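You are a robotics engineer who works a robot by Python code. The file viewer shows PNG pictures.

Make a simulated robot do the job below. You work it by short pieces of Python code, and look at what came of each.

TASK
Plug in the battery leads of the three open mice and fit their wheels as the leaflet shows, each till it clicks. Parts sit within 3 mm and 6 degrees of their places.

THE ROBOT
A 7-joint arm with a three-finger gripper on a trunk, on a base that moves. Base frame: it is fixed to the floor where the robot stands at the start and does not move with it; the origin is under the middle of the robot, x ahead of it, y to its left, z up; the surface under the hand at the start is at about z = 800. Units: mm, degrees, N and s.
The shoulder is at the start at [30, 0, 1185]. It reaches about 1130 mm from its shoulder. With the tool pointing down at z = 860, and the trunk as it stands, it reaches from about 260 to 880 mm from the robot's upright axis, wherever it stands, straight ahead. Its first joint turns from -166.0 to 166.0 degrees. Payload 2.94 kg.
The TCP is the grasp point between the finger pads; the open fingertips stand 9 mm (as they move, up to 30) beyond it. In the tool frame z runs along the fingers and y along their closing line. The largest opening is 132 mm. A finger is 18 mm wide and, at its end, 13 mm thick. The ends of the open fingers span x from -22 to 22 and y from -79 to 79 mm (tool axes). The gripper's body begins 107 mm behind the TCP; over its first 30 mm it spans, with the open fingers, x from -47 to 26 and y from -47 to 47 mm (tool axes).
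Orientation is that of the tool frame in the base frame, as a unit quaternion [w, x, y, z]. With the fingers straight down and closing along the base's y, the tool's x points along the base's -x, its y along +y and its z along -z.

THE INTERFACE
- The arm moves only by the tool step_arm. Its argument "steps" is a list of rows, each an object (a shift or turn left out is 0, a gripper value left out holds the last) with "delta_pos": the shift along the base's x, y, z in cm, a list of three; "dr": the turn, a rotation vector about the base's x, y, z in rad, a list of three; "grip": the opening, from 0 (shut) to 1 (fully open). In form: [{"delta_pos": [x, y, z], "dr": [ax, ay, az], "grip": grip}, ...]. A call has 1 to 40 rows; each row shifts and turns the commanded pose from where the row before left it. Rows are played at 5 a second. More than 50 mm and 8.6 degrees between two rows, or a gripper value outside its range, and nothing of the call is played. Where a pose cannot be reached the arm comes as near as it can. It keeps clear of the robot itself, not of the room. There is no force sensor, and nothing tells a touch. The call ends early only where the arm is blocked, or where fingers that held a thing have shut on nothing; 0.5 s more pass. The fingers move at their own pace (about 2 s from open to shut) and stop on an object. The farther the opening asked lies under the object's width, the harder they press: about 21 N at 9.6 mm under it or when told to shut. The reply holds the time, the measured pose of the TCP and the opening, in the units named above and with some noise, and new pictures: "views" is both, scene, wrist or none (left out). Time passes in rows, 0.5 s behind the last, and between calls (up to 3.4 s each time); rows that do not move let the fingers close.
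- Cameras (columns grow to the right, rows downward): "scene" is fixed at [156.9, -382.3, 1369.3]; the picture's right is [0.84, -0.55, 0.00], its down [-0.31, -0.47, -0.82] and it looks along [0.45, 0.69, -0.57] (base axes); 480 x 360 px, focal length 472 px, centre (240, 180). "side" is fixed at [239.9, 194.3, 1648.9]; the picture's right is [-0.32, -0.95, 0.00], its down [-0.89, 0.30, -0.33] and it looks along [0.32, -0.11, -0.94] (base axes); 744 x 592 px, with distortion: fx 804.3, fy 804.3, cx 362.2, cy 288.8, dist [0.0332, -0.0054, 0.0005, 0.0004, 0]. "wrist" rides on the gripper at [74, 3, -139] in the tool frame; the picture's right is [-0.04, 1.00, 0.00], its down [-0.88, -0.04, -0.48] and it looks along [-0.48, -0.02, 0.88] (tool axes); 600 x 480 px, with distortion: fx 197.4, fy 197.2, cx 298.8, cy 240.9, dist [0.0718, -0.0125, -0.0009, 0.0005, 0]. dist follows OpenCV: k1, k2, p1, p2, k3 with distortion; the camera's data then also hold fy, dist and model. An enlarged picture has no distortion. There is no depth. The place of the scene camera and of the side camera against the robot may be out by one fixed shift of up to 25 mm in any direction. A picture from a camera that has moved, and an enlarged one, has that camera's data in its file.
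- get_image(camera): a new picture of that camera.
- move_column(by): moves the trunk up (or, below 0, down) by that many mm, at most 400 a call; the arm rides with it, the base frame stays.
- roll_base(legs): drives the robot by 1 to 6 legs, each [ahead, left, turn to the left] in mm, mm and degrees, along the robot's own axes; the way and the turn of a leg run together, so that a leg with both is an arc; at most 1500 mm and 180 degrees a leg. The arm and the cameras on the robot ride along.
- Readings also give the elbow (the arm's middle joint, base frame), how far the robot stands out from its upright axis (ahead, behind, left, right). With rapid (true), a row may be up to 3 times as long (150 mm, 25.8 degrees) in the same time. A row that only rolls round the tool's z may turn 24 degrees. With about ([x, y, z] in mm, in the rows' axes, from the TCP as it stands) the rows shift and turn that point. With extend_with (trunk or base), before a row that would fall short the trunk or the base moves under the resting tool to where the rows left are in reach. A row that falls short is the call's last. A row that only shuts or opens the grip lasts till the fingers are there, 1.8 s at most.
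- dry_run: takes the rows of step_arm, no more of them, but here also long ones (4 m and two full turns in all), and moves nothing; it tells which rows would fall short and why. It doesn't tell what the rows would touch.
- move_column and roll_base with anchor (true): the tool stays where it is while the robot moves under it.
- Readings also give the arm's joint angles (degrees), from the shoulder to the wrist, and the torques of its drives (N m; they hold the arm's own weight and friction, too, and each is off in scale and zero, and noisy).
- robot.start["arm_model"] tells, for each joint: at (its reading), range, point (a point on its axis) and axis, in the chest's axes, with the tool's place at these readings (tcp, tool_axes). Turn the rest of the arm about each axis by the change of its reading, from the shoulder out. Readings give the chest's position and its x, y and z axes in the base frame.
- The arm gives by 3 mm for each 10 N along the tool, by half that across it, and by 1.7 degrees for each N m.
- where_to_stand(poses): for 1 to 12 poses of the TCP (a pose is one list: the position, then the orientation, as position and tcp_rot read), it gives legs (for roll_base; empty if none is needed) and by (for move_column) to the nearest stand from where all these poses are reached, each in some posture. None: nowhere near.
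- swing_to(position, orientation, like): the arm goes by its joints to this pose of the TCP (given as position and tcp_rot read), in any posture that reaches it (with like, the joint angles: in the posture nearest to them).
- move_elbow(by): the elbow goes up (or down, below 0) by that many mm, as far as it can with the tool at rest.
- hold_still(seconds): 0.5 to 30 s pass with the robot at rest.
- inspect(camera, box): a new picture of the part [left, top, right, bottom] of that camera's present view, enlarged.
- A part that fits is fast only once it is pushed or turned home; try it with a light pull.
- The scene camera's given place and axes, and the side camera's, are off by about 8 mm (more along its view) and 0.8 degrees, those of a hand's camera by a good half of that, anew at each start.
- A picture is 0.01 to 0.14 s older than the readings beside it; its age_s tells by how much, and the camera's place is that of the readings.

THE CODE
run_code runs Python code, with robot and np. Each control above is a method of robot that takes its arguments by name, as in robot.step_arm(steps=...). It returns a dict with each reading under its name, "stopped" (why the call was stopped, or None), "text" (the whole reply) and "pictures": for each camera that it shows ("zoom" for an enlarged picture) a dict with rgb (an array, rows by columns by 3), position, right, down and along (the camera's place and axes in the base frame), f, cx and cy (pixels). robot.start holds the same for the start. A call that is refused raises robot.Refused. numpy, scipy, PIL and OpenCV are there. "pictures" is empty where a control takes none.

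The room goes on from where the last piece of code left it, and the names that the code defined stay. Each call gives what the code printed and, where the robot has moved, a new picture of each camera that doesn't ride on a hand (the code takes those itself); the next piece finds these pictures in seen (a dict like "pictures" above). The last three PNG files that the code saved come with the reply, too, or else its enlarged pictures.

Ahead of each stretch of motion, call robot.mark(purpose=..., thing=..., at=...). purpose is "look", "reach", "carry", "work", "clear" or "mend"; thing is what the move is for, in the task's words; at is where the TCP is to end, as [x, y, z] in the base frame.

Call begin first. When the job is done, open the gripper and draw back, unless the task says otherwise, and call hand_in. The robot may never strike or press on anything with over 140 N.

Request:
begin()

```text
The code runs in /workdir/runs/start0.
t: 0.0
position: [496.3, 53.7, 1115.9]
tcp_rot: [-0.001, 0.001, 1.0, -0.001]
width: 131.8
joint angles: [-6.4, -0.5, 19.9, 108.2, 0.0, 52.2, 6.4]
joint torques: [0.72, -18.78, -18.32, -11.64, 0.13, 0.18, -0.01]
elbow: [137.8, 9.7, 1602.8]
trunk travel left (down, up): [-248.0, 292.0]
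robot x, y, heading: [3.4, 1.2, -0.1]
stands out: [551.0, 270.0, 277.0, 270.0]
chest position: [4.2, 2.6, 1183.1]
chest axes: [[1.0, 0.0, -0.0035], [0.0, 1.0, -0.0013], [0.0035, 0.0013, 1.0]]
at 0 s; pictures: scene, side
```

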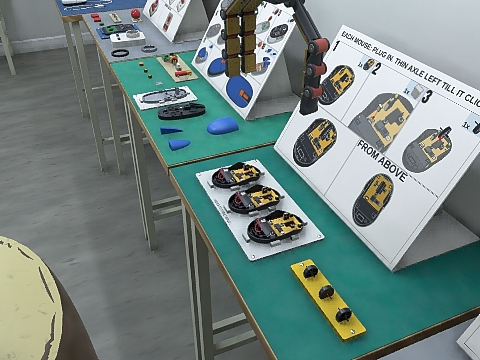

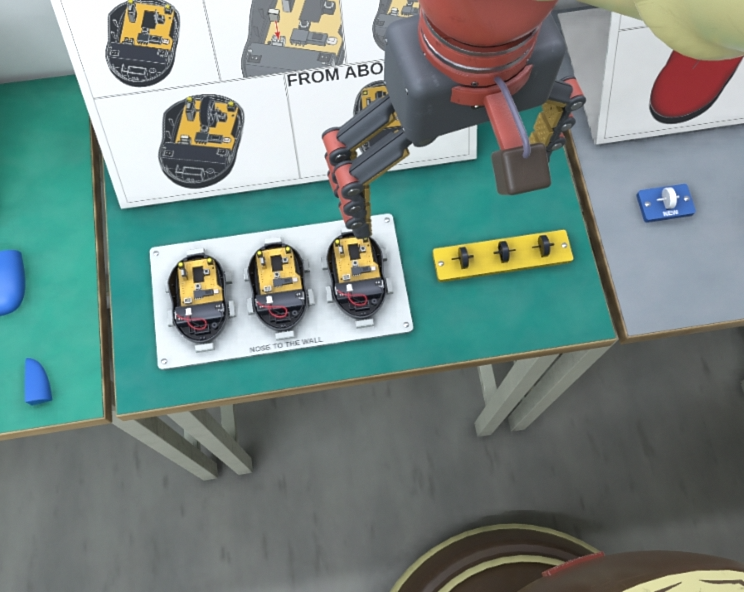

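```python
print(robot.start.keys())
print(robot.start['arm_model'])
from PIL import Image
def save(p,name):
    Image.fromarray(np.asarray(p['rgb']).astype(np.uint8)).save(name)
r=robot.inspect(camera='scene',box=[270,20,480,270]); save(r['pictures']['zoom'],'a.png'); print(r['text'])
print({k:v for k,v in r['pictures']['zoom'].items() if k!='rgb'}, r['pictures']['zoom']['rgb'].shape)
r=robot.inspect(camera='side',box=[60,0,420,220]); save(r['pictures']['zoom'],'b.png')
r=robot.get_image(camera='wrist'); save(r['pictures']['wrist'],'c.png');print({k:v for k,v in r['pictures']['wrist'].items() if k!='rgb'})
```

```text
dict_keys(['stopped', 'text', 't', 'position', 'tcp_rot', 'width', 'joint angles', 'joint torques', 'elbow', 'trunk travel left (down, up)', 'robot x, y, heading', 'stands out', 'chest position', 'chest axes', 'pictures', 'arm_model'])
{'at': [-6.36, -0.47, 19.85, 108.23, 0.0, 52.25, 6.35], 'range': [[-164.0, 164.0], [-84.0, 118.0], [-26.0, 95.0], [2.0, 147.0], [-164.0, 164.0], [-115.0, 115.0], [-172.0, 172.0]], 'point': [[26.5, -1.3, -176.8], [25.9, -1.5, 1.2], [23.3, -2.0, 224.7], [135.3, 10.3, 422.3], [264.7, 24.8, 375.1], [486.3, 49.6, 204.6], [486.7, 49.7, 134.6]], 'axis': [[0.0035, 0.0013, -1.0], [-0.1107, 0.9939, 0.0009], [-0.1107, 0.9939, 0.0009], [-0.1107, 0.9939, 0.0009], [0.7895, 0.0885, -0.6074], [-0.1107, 0.9938, 0.0009], [0.006, 0.0015, -1.0]], 'slides': [False, False, False, False, False, False, False], 'tcp': [487.9, 50.0, -63.4], 'tool_axes': [[-1.0, -0.0001, -0.006], [-0.0001, 1.0, 0.0015], [0.006, 0.0015, -1.0]]}
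1.44 times; it has an f, cx and cy of its own
{'position': array([ 156.9, -382.3, 1369.3]), 'right': array([ 0.8363, -0.5483,  0.    ]), 'down': array([-0.3108, -0.474 , -0.8239]), 'along': array([ 0.4518,  0.689 , -0.5668]), 'f': 679.0, 'cx': 134.4, 'cy': 230.4, 'age_s': 0.044} (360, 480, 3)
{'position': array([ 421.1,   56.4, 1254.1]), 'right': array([ 4.180e-02,  9.992e-01, -8.000e-04]), 'down': array([ 0.8791, -0.0364,  0.4752]), 'along': array([ 0.4747, -0.0205, -0.8799]), 'f': 197.4, 'cx': 298.8, 'cy': 240.9, 'fy': 197.2, 'dist': array([ 0.0718, -0.0125, -0.0009,  0.0005,  0.    ]), 'model': 'radial', 'age_s': 0.047}
at 0 s; pictures: a.png, b.png, c.png
```

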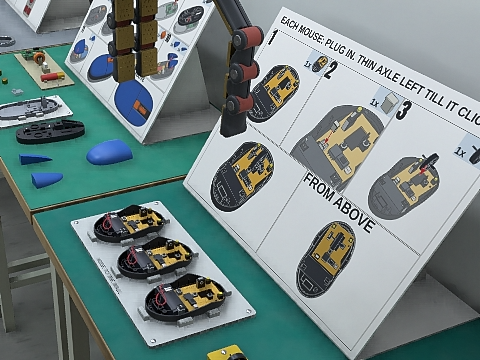

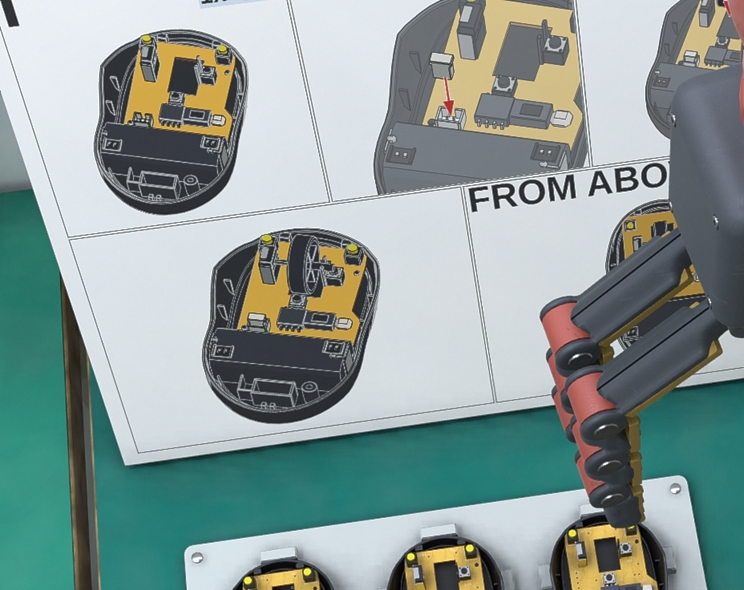

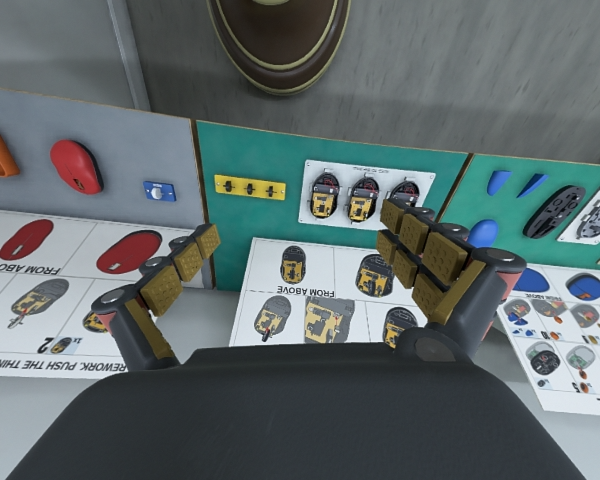

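```python
def zoom(cam,box,name):
    r=robot.inspect(camera=cam,box=[int(b) for b in box]); p=r['pictures']['zoom']; save(p,name); return p
zoom('scene',[330,20,480,130],'a.png')
zoom('scene',[345,75,435,160],'b.png')
zoom('scene',[395,105,480,180],'c.png')
```

```text
at 0 s; pictures: a.png, b.png, c.png
```

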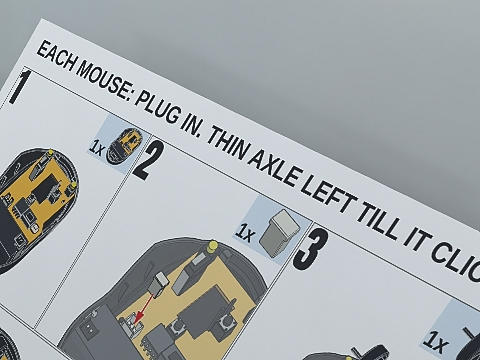

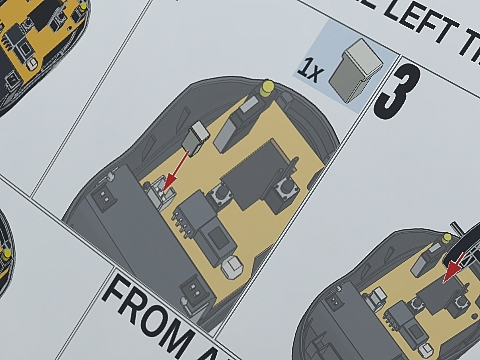

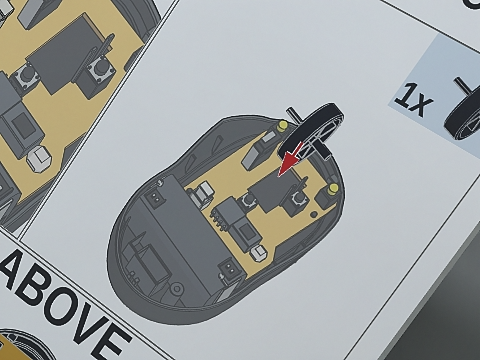

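```python
zs=[zoom('side',[140,250,264,349],'a.png'),
zoom('side',[216,238,340,337],'b.png'),
zoom('side',[296,226,420,325],'c.png')]
```

```text
at 0 s; pictures: a.png, b.png, c.png
```

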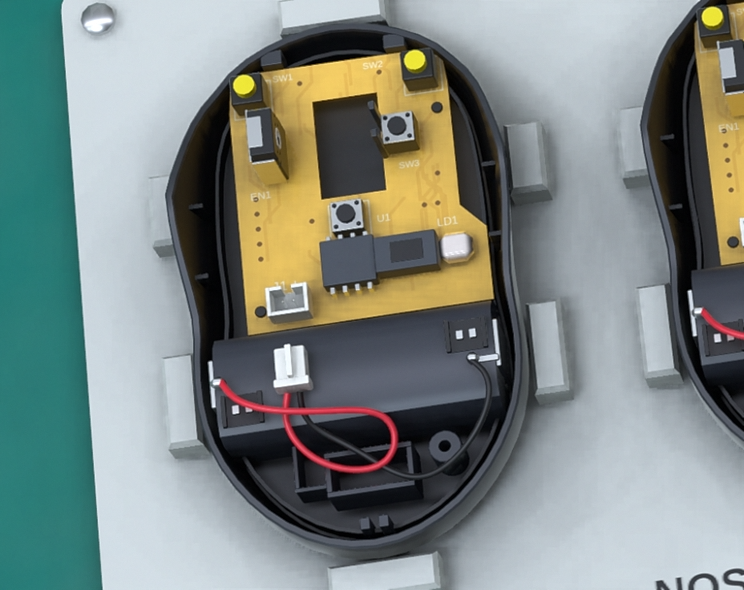

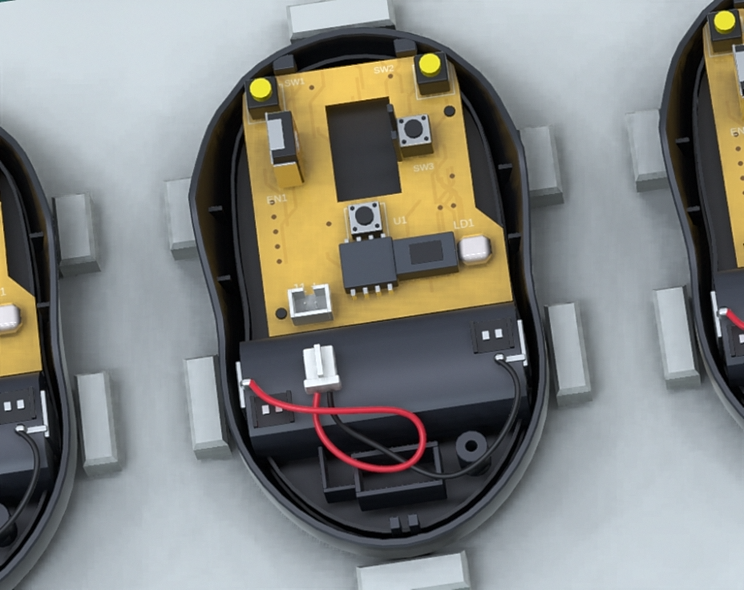

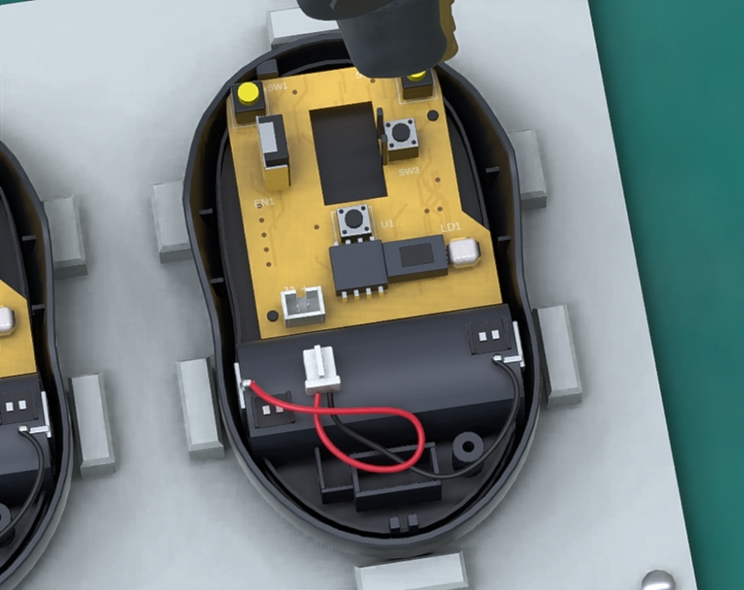

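```python
zw=[zoom('side',[440,205,564,304],'a.png'),
zoom('scene',[280,255,380,335],'b.png'),
zoom('side',[140,90,264,189],'c.png')]
```

```text
at 0 s; pictures: a.png, b.png, c.png
```

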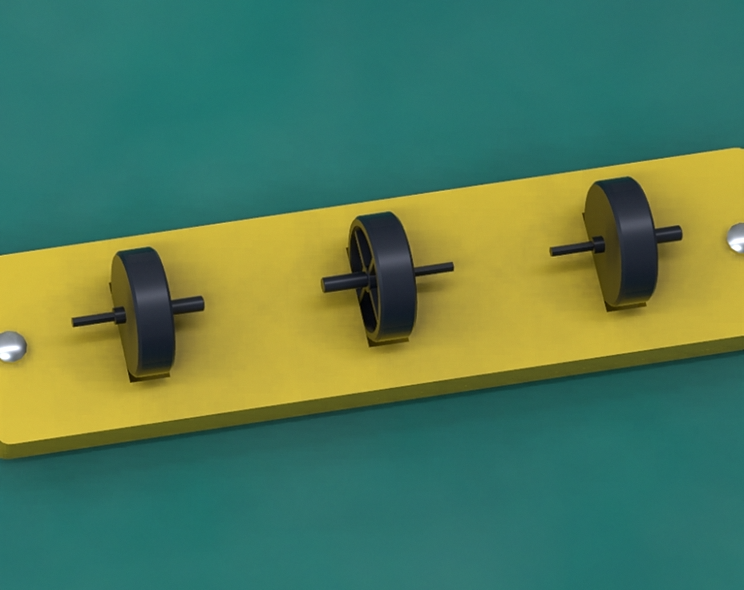

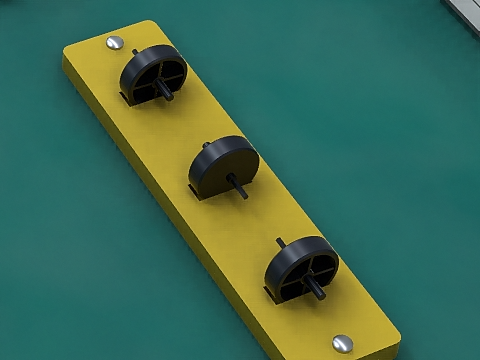

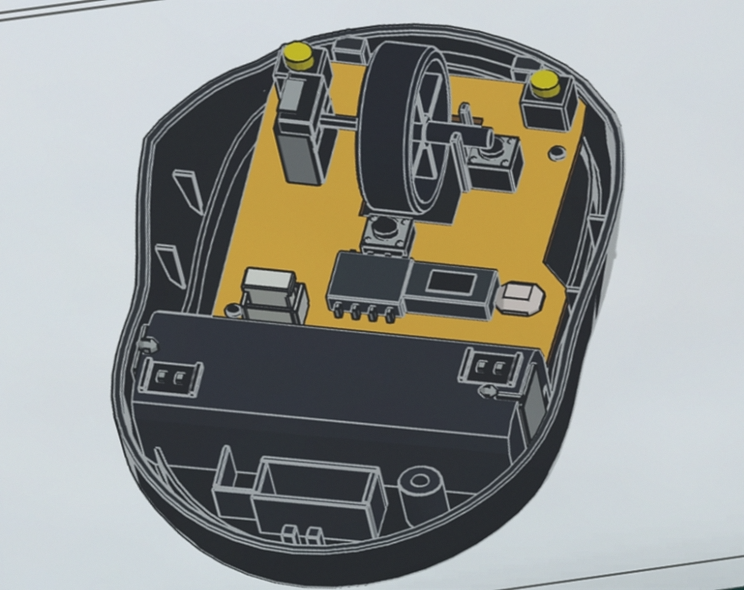

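```python
zoom('side',[172,288,212,320],'a.png')
zoom('side',[168,255,218,295],'b.png')
zoom('scene',[240,200,310,252],'c.png')
```

```text
at 0 s; pictures: a.png, b.png, c.png
```

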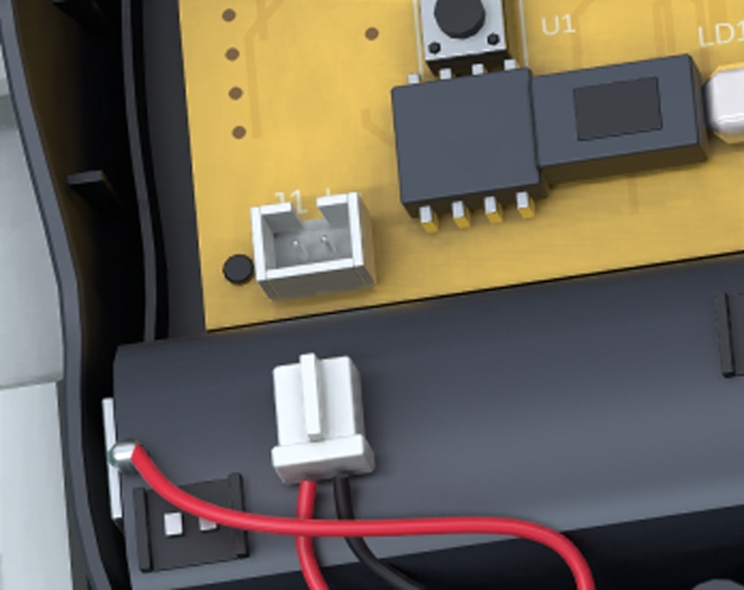

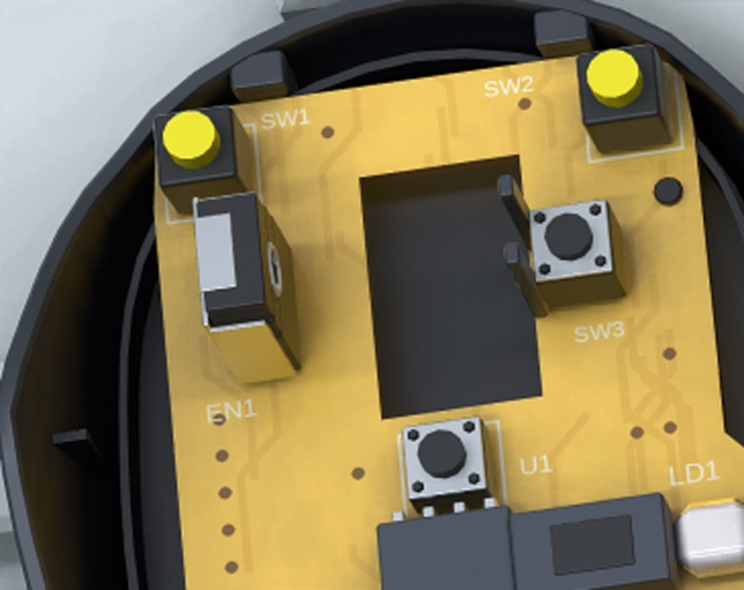

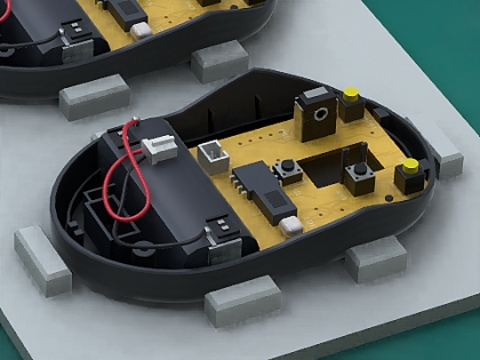

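```python
def zoomr(cam,box,name):
    p=zoom(cam,box,name); Image.open(name).rotate(180).save(name); return p
zoomr('wrist',[240,280,340,360],'a.png')
zoomr('wrist',[260,235,330,291],'b.png')
zoom('wrist',[340,170,540,330],'c.png')
```

```text
at 0 s; pictures: a.png, b.png, c.png
```

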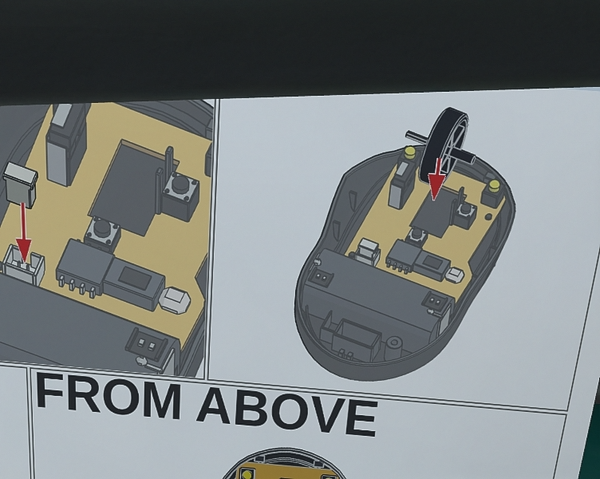

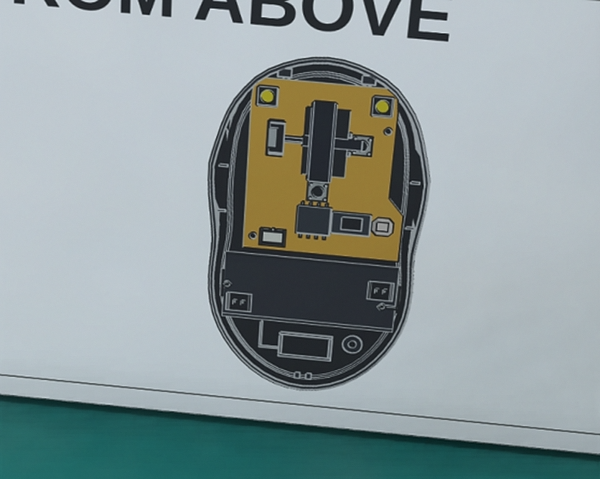

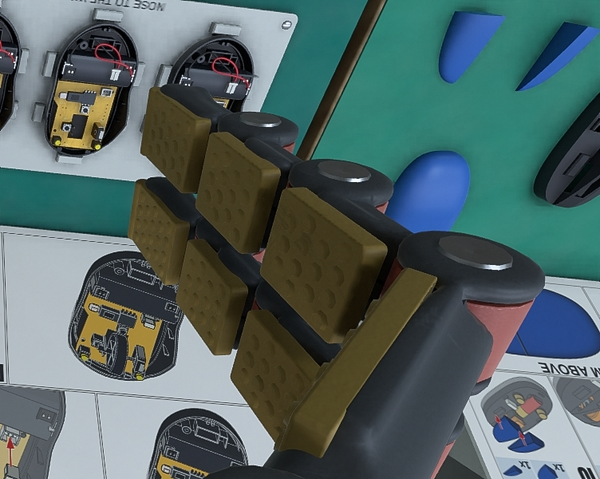

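```python
import cv2, pickle
from scipy.spatial.transform import Rotation as Rot
from scipy.optimize import least_squares
from PIL import ImageDraw
PIC={}
def snap(key,cam,box=None,name=None):
    if box is None:
        r=robot.get_image(camera=cam); p=r['pictures'][cam]
    else:
        r=robot.inspect(camera=cam,box=[int(round(b)) for b in box]); p=r['pictures']['zoom']
    p=dict(p); p['cam']=cam; PIC[key]=p
    if name: save(p,name)
    return p
r=robot.inspect(camera='wrist',box=[295,158,395,238]); print(r.keys(), r['text'])
for i in range(4):
    p=snap('w0a','wrist',[295,158,395,238],'a.png'); print({k:v for k,v in p.items() if k!='rgb'})
snap('w0b','wrist',[200,148,300,228],'b.png')
snap('w0c','wrist',[140,200,240,280],'c.png')
for i in range(3): PIC['s0m%d'%i]=dict(zs[i],cam='side')
PIC['s0w']=dict(zw[0],cam='side'); PIC['c0w']=dict(zw[1],cam='scene')
print({k:v for k,v in zs[0].items() if k!='rgb'})
```

```text
dict_keys(['stopped', 'text', '6.05 times; it has an f, cx and cy of its own', 'pictures']) 6.05 times; it has an f, cx and cy of its own
{'position': array([ 421.1,   56.4, 1254.1]), 'right': array([ 4.180e-02,  9.992e-01, -8.000e-04]), 'down': array([ 0.8791, -0.0364,  0.4752]), 'along': array([ 0.4747, -0.0205, -0.8799]), 'f': 1194.4, 'cx': 25.0, 'cy': 495.5, 'age_s': 0.047, 'cam': 'wrist'}
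{'position': array([ 421.1,   56.4, 1254.1]), 'right': array([ 4.180e-02,  9.992e-01, -8.000e-04]), 'down': array([ 0.8791, -0.0364,  0.4752]), 'along': array([ 0.4747, -0.0205, -0.8799]), 'f': 1194.4, 'cx': 25.0, 'cy': 495.5, 'age_s': 0.047, 'cam': 'wrist'}
{'position': array([ 421.1,   56.4, 1254.1]), 'right': array([ 4.180e-02,  9.992e-01, -8.000e-04]), 'down': array([ 0.8791, -0.0364,  0.4752]), 'along': array([ 0.4747, -0.0205, -0.8799]), 'f': 1194.4, 'cx': 25.0, 'cy': 495.5, 'age_s': 0.047, 'cam': 'wrist'}
{'position': array([ 421.1,   56.4, 1254.1]), 'right': array([ 4.180e-02,  9.992e-01, -8.000e-04]), 'down': array([ 0.8791, -0.0364,  0.4752]), 'along': array([ 0.4747, -0.0205, -0.8799]), 'f': 1194.4, 'cx': 25.0, 'cy': 495.5, 'age_s': 0.047, 'cam': 'wrist'}
{'position': array([ 239.9,  194.3, 1648.9]), 'right': array([-0.3182, -0.948 ,  0.    ]), 'down': array([-0.8934,  0.2999, -0.3346]), 'along': array([ 0.3172, -0.1065, -0.9424]), 'f': 4796.5, 'cx': 1325.6, 'cy': 231.3, 'age_s': 0.043}
at 0 s; pictures: a.png, b.png, c.png
```

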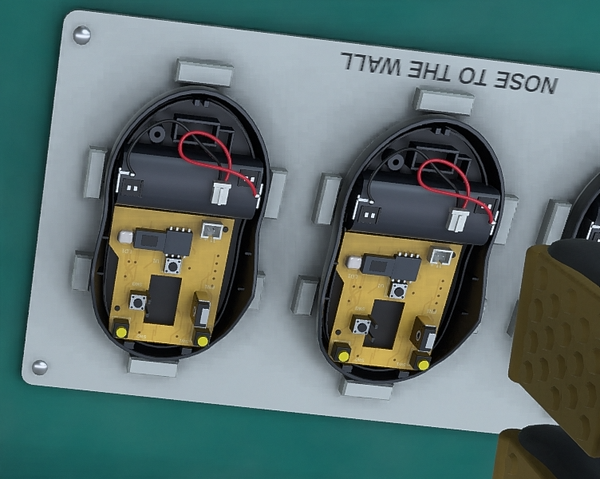

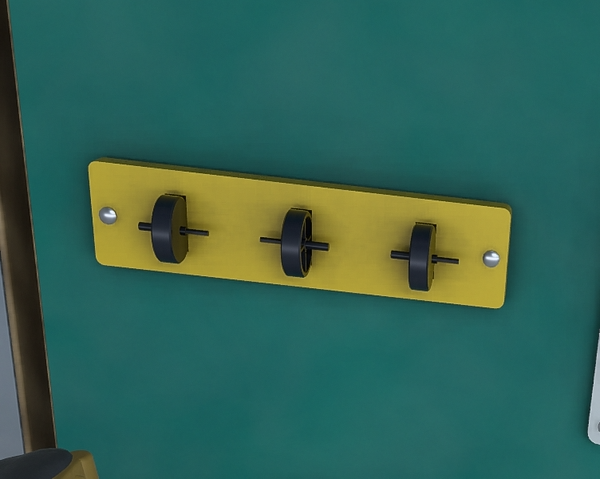

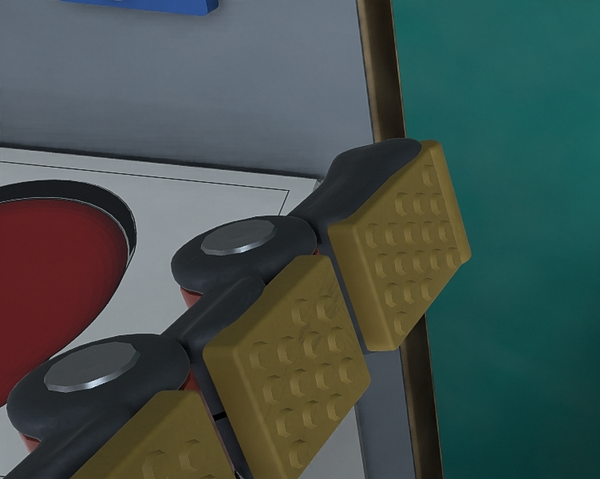

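```python
snap('c0m0','scene',[197,146,277,206],'a.png')
snap('c0m1','scene',[215,170,295,230],'b.png')
snap('c0m2','scene',[235,198,315,258],'c.png')
```

```text
at 0 s; pictures: a.png, b.png, c.png
```

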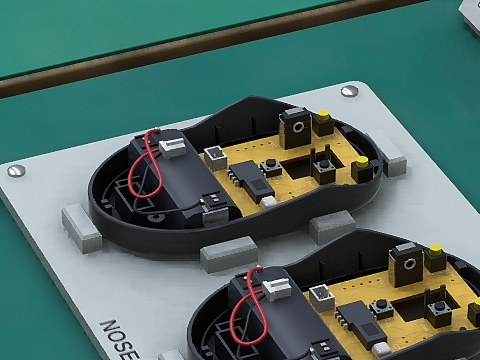

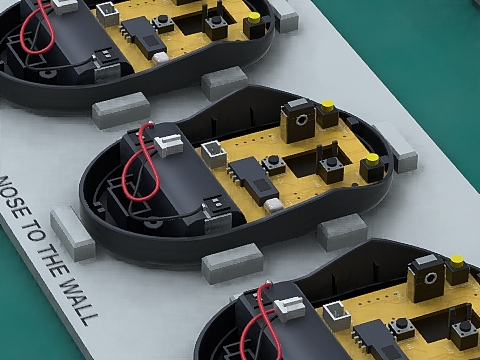

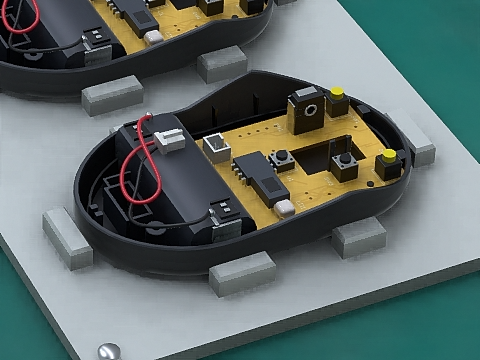

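```python
snap('c0f2','scene',[195,10,295,85],'a.png')
snap('c0f1','scene',[262,45,362,120],'b.png')
snap('w0f2','wrist',[360,190,460,270],'c.png')
```

```text
at 0 s; pictures: a.png, b.png, c.png
```

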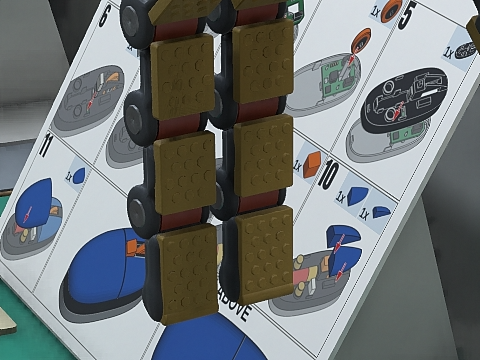

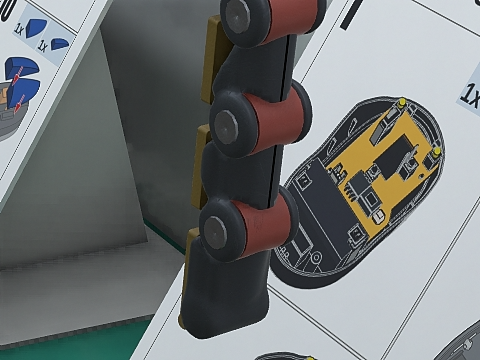

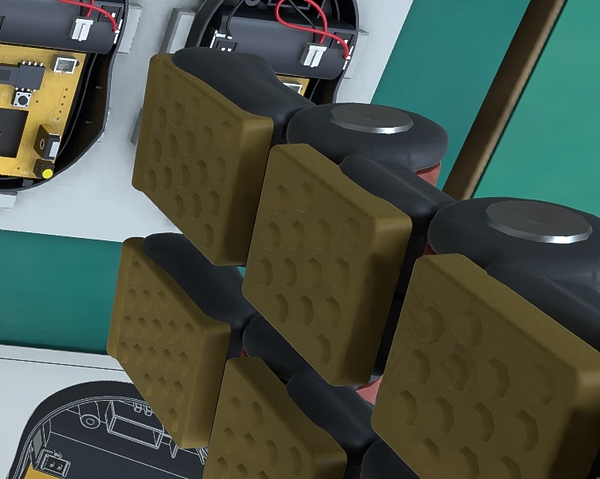

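```python
def blob(key,u,v,kind,rad=14):
    im=np.asarray(PIC[key]['rgb']).astype(float)
    u0,v0=int(round(u)),int(round(v)); H,W=im.shape[:2]
    x0,x1,y0,y1=max(0,u0-rad),min(W,u0+rad+1),max(0,v0-rad),min(H,v0+rad+1)
    c=im[y0:y1,x0:x1]; S=4
    c=cv2.resize(c,None,fx=S,fy=S,interpolation=cv2.INTER_CUBIC)
    cu,cv_=int((u0-x0+.5)*S),int((v0-y0+.5)*S)
    ref=np.median(c[cv_-4:cv_+5,cu-4:cu+5].reshape(-1,3),0)
    if kind=='y': m=(c[...,1]>ref[1]*0.86)&(c[...,2]<ref[2]+45)&(c[...,1]>c[...,0]*0.88)
    elif kind=='d': m=c.sum(2)<ref.sum()+110
    n,l=cv2.connectedComponents(m.astype(np.uint8)); k=l[cv_,cu]
    ys,xs=np.nonzero(l==k)
    return x0+(xs.mean()+.5)/S-.5, y0+(ys.mean()+.5)/S-.5, np.sqrt(len(xs)/np.pi)/S
def crops(items,name,half=20,S=8,cols=4):
    # items: (key,u,v,label)
    tiles=[]
    for it in items:
        key,u,v=it[:3]
        im=np.asarray(PIC[key]['rgb']).astype(np.uint8)
        M=np.array([[S,0,(half-u)*S],[0,S,(half-v)*S]],float)
        t=cv2.warpAffine(im,M,(2*half*S,2*half*S),flags=cv2.INTER_CUBIC)
        t=(255*(t/255.)**0.75).astype(np.uint8)
        c=half*S
        cv2.drawMarker(t,(c,c),(255,0,255),cv2.MARKER_CROSS,14,1)
        cv2.putText(t,'%s %s'%(key,it[3] if len(it)>3 else ''),(3,12),0,0.42,(0,255,255),1)
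        tiles.append(t)
    while len(tiles)%cols: tiles.append(np.zeros_like(tiles[0]))
    Image.fromarray(np.vstack([np.hstack(tiles[i:i+cols]) for i in range(0,len(tiles),cols)])).save(name)
OBS={}
def add(key,d,pre=''):
    for n,(u,v) in d.items():
        if n in('yL','yR'): 
            u,v,rr=blob(key,u,v,'y',rad=20)
        OBS[(key,pre+n)]=(u,v)
add('s0m0',dict(yL=(243,85),yR=(415,60),s3=(397,125),sc=(345,213),d1=(437,107),d2=(260,312),post=(444,443)),'m0.')
add('s0m1',dict(yL=(260,88),yR=(429,64),s3=(413,129),sc=(364,216),d1=(449,111),d2=(281,313),post=(470,445)),'m1.')
add('s0m2',dict(yL=(248,93),s3=(400,132),sc=(354,219),d1=(432,115),d2=(272,316),post=(466,446)),'m2.')
add('c0m0',dict(yL=(322,113),yR=(362,158),s3=(324,163),sc=(271,162)),'m0.')
add('c0m1',dict(yL=(328,102),yR=(372,156),s3=(332,161),sc=(273,159),d1=(355,186)),'m1.')
add('c0m2',dict(yL=(337,90),yR=(389,153),s3=(345,157),sc=(281,155),d1=(370,183)),'m2.')
add('w0a',dict(yL=(202,341),yR=(121,332),s3=(138,302),sc=(173,267),d1=(117,307),d2=(225,223),post=(157,134)),'m2.')
add('w0a',dict(yL=(423,365),yR=(343,356),s3=(361,327),sc=(398,292),d1=(337,331),d2=(453,248),post=(395,161)),'m1.')
add('s0m0',dict(scFL=(98,17))); add('c0m0',dict(scFL=(349,91),scBL=(16,170))); add('c0m2',dict(scBR=(108,352)));add('s0m2',dict(scBR=(658,584)))
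add('w0a',dict(scBR=(82,35),scFR=(40,367)))
add('s0w',dict(hL=(10,346),hR=(742,238)));add('c0w',dict(hL=(115,42),hR=(342,344)));add('w0b',dict(hL=(491,259),hR=(108,215)))
its=[(k,u,v,n) for (k,n),(u,v) in OBS.items()]
crops(its[:35],'a.png',half=16,S=5,cols=7); crops(its[35:],'b.png',half=16,S=5,cols=7)
```

```text
at 0 s; pictures: a.png, b.png
```

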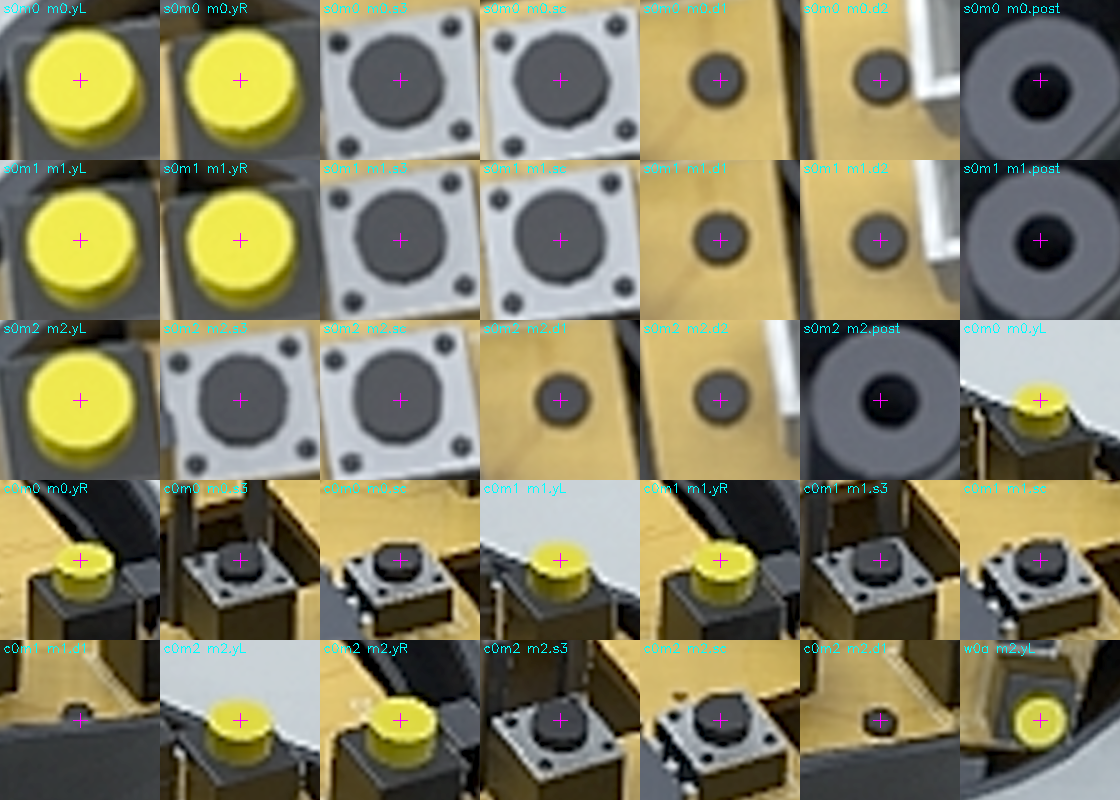

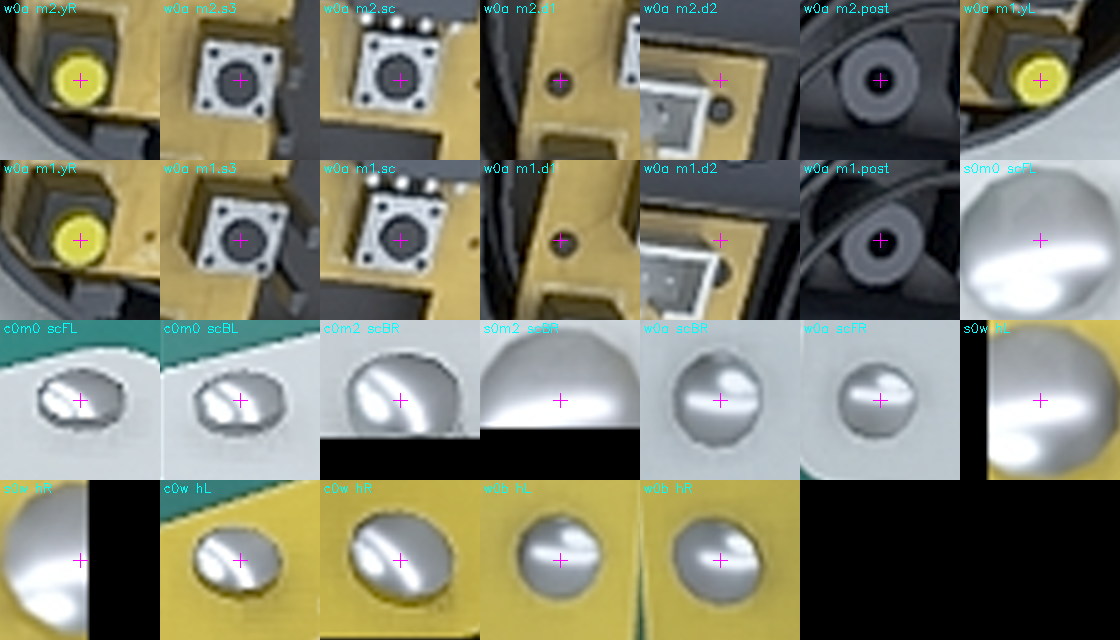

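```python
OBS[('w0a','m2.d2')]=(225,229); del OBS[('w0a','m1.d2')]; del OBS[('c0m1','m1.d1')]
OBS[('s0m0','m0.post')]=(444.2,445.2);OBS[('s0m1','m1.post')]=(470.7,445.3);OBS[('s0m2','m2.post')]=(467.8,446.3)
def view(key,box,name,S=None,marks=(),lines=(),gamma=0.75,step=10):
    x0,y0,x1,y1=box
    if S is None: S=min(1000/(x1-x0),800/(y1-y0))
    im=np.asarray(PIC[key]['rgb']).astype(np.uint8)
    M=np.array([[S,0,-x0*S],[0,S,-y0*S]],float)
    t=cv2.warpAffine(im,M,(int((x1-x0)*S),int((y1-y0)*S)),flags=cv2.INTER_CUBIC)
    t=np.ascontiguousarray((255*(t/255.)**gamma).astype(np.uint8))
    for x in range(int(np.ceil(x0/step))*step,int(x1),step):
        X=int((x-x0)*S); cv2.line(t,(X,0),(X,8),(0,255,255),1); cv2.putText(t,str(x),(X-12,20),0,0.38,(0,255,255),1)
        for y in range(int(np.ceil(y0/step))*step,int(y1),step):
            cv2.circle(t,(X,int((y-y0)*S)),1,(0,255,255),-1)
    for y in range(int(np.ceil(y0/step))*step,int(y1),step):
        Y=int((y-y0)*S); cv2.line(t,(0,Y),(8,Y),(0,255,255),1); cv2.putText(t,str(y),(10,Y+4),0,0.38,(0,255,255),1)
    f=lambda p:(int(round((p[0]-x0)*S*16)),int(round((p[1]-y0)*S*16)))
    for l in lines:
        cv2.line(t,f(l[0]),f(l[1]),l[2] if len(l)>2 else (0,255,0),1,cv2.LINE_AA,4)
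    for m in marks:
        P=(int(round((m[0]-x0)*S)),int(round((m[1]-y0)*S)))
        cv2.drawMarker(t,P,(255,0,255),cv2.MARKER_CROSS,10,1)
        if len(m)>2: cv2.putText(t,str(m[2]),(P[0]+4,P[1]-4),0,0.4,(255,0,255),1)
    if name: Image.fromarray(t).save(name)
    return t
view('c0m2',[140,110,250,180],'a.png')
view('c0m2',[275,75,385,190],'b.png')
view('s0m2',[255,275,375,405],'c.png')
```

```text
at 0 s; pictures: a.png, b.png, c.png
```

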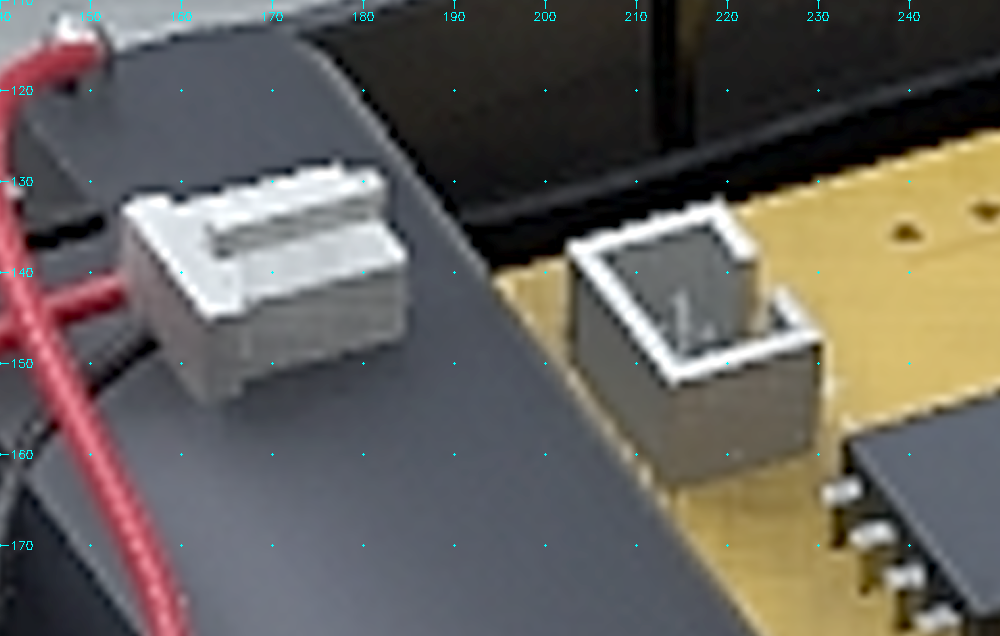

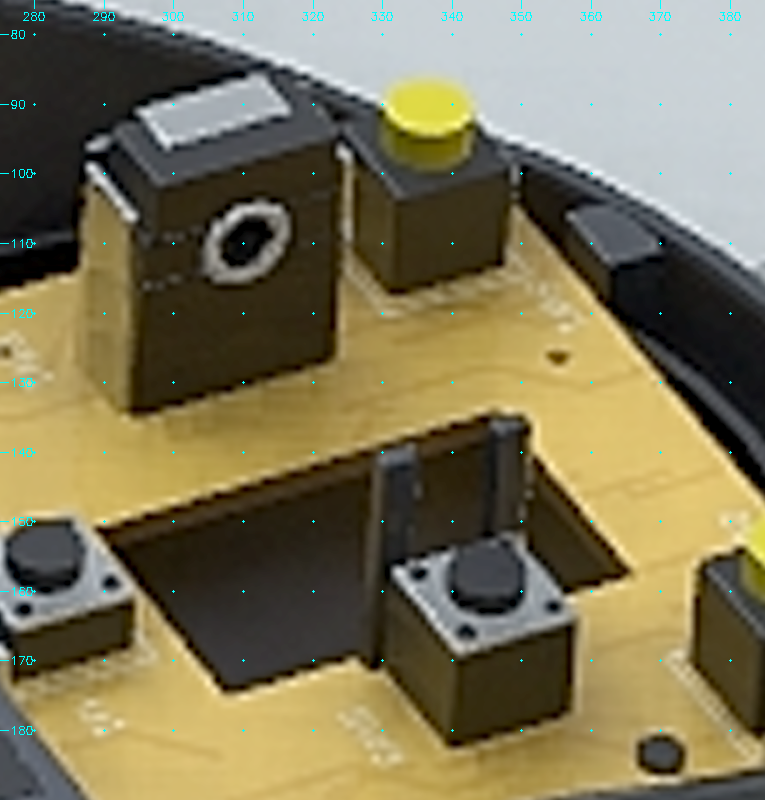

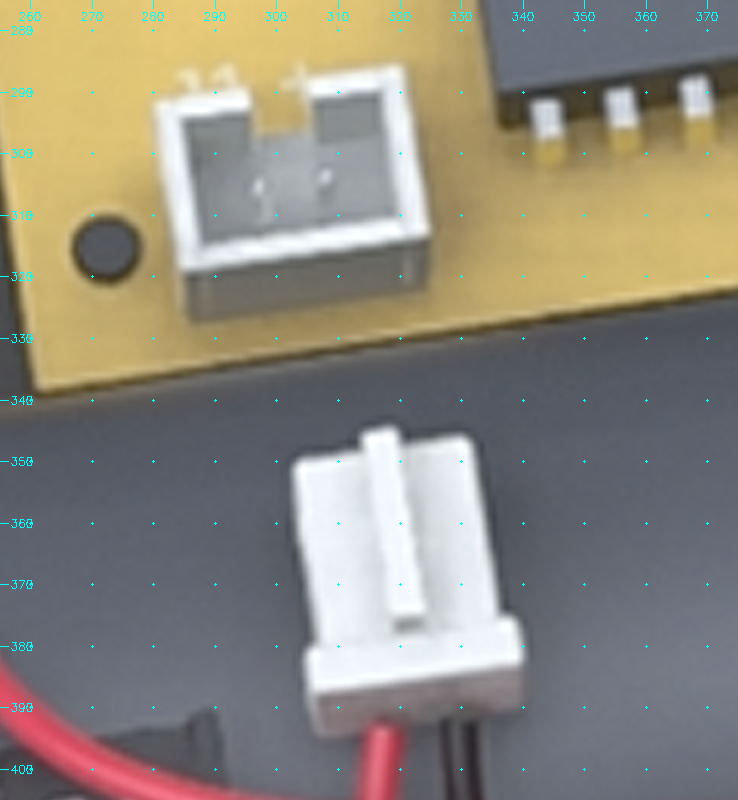

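```python
view('s0m2',[240,90,430,220],'a.png')
view('s0m0',[235,85,425,215],'b.png')
view('w0a',[335,200,485,370],'c.png')
```

```text
at 0 s; pictures: a.png, b.png, c.png
```

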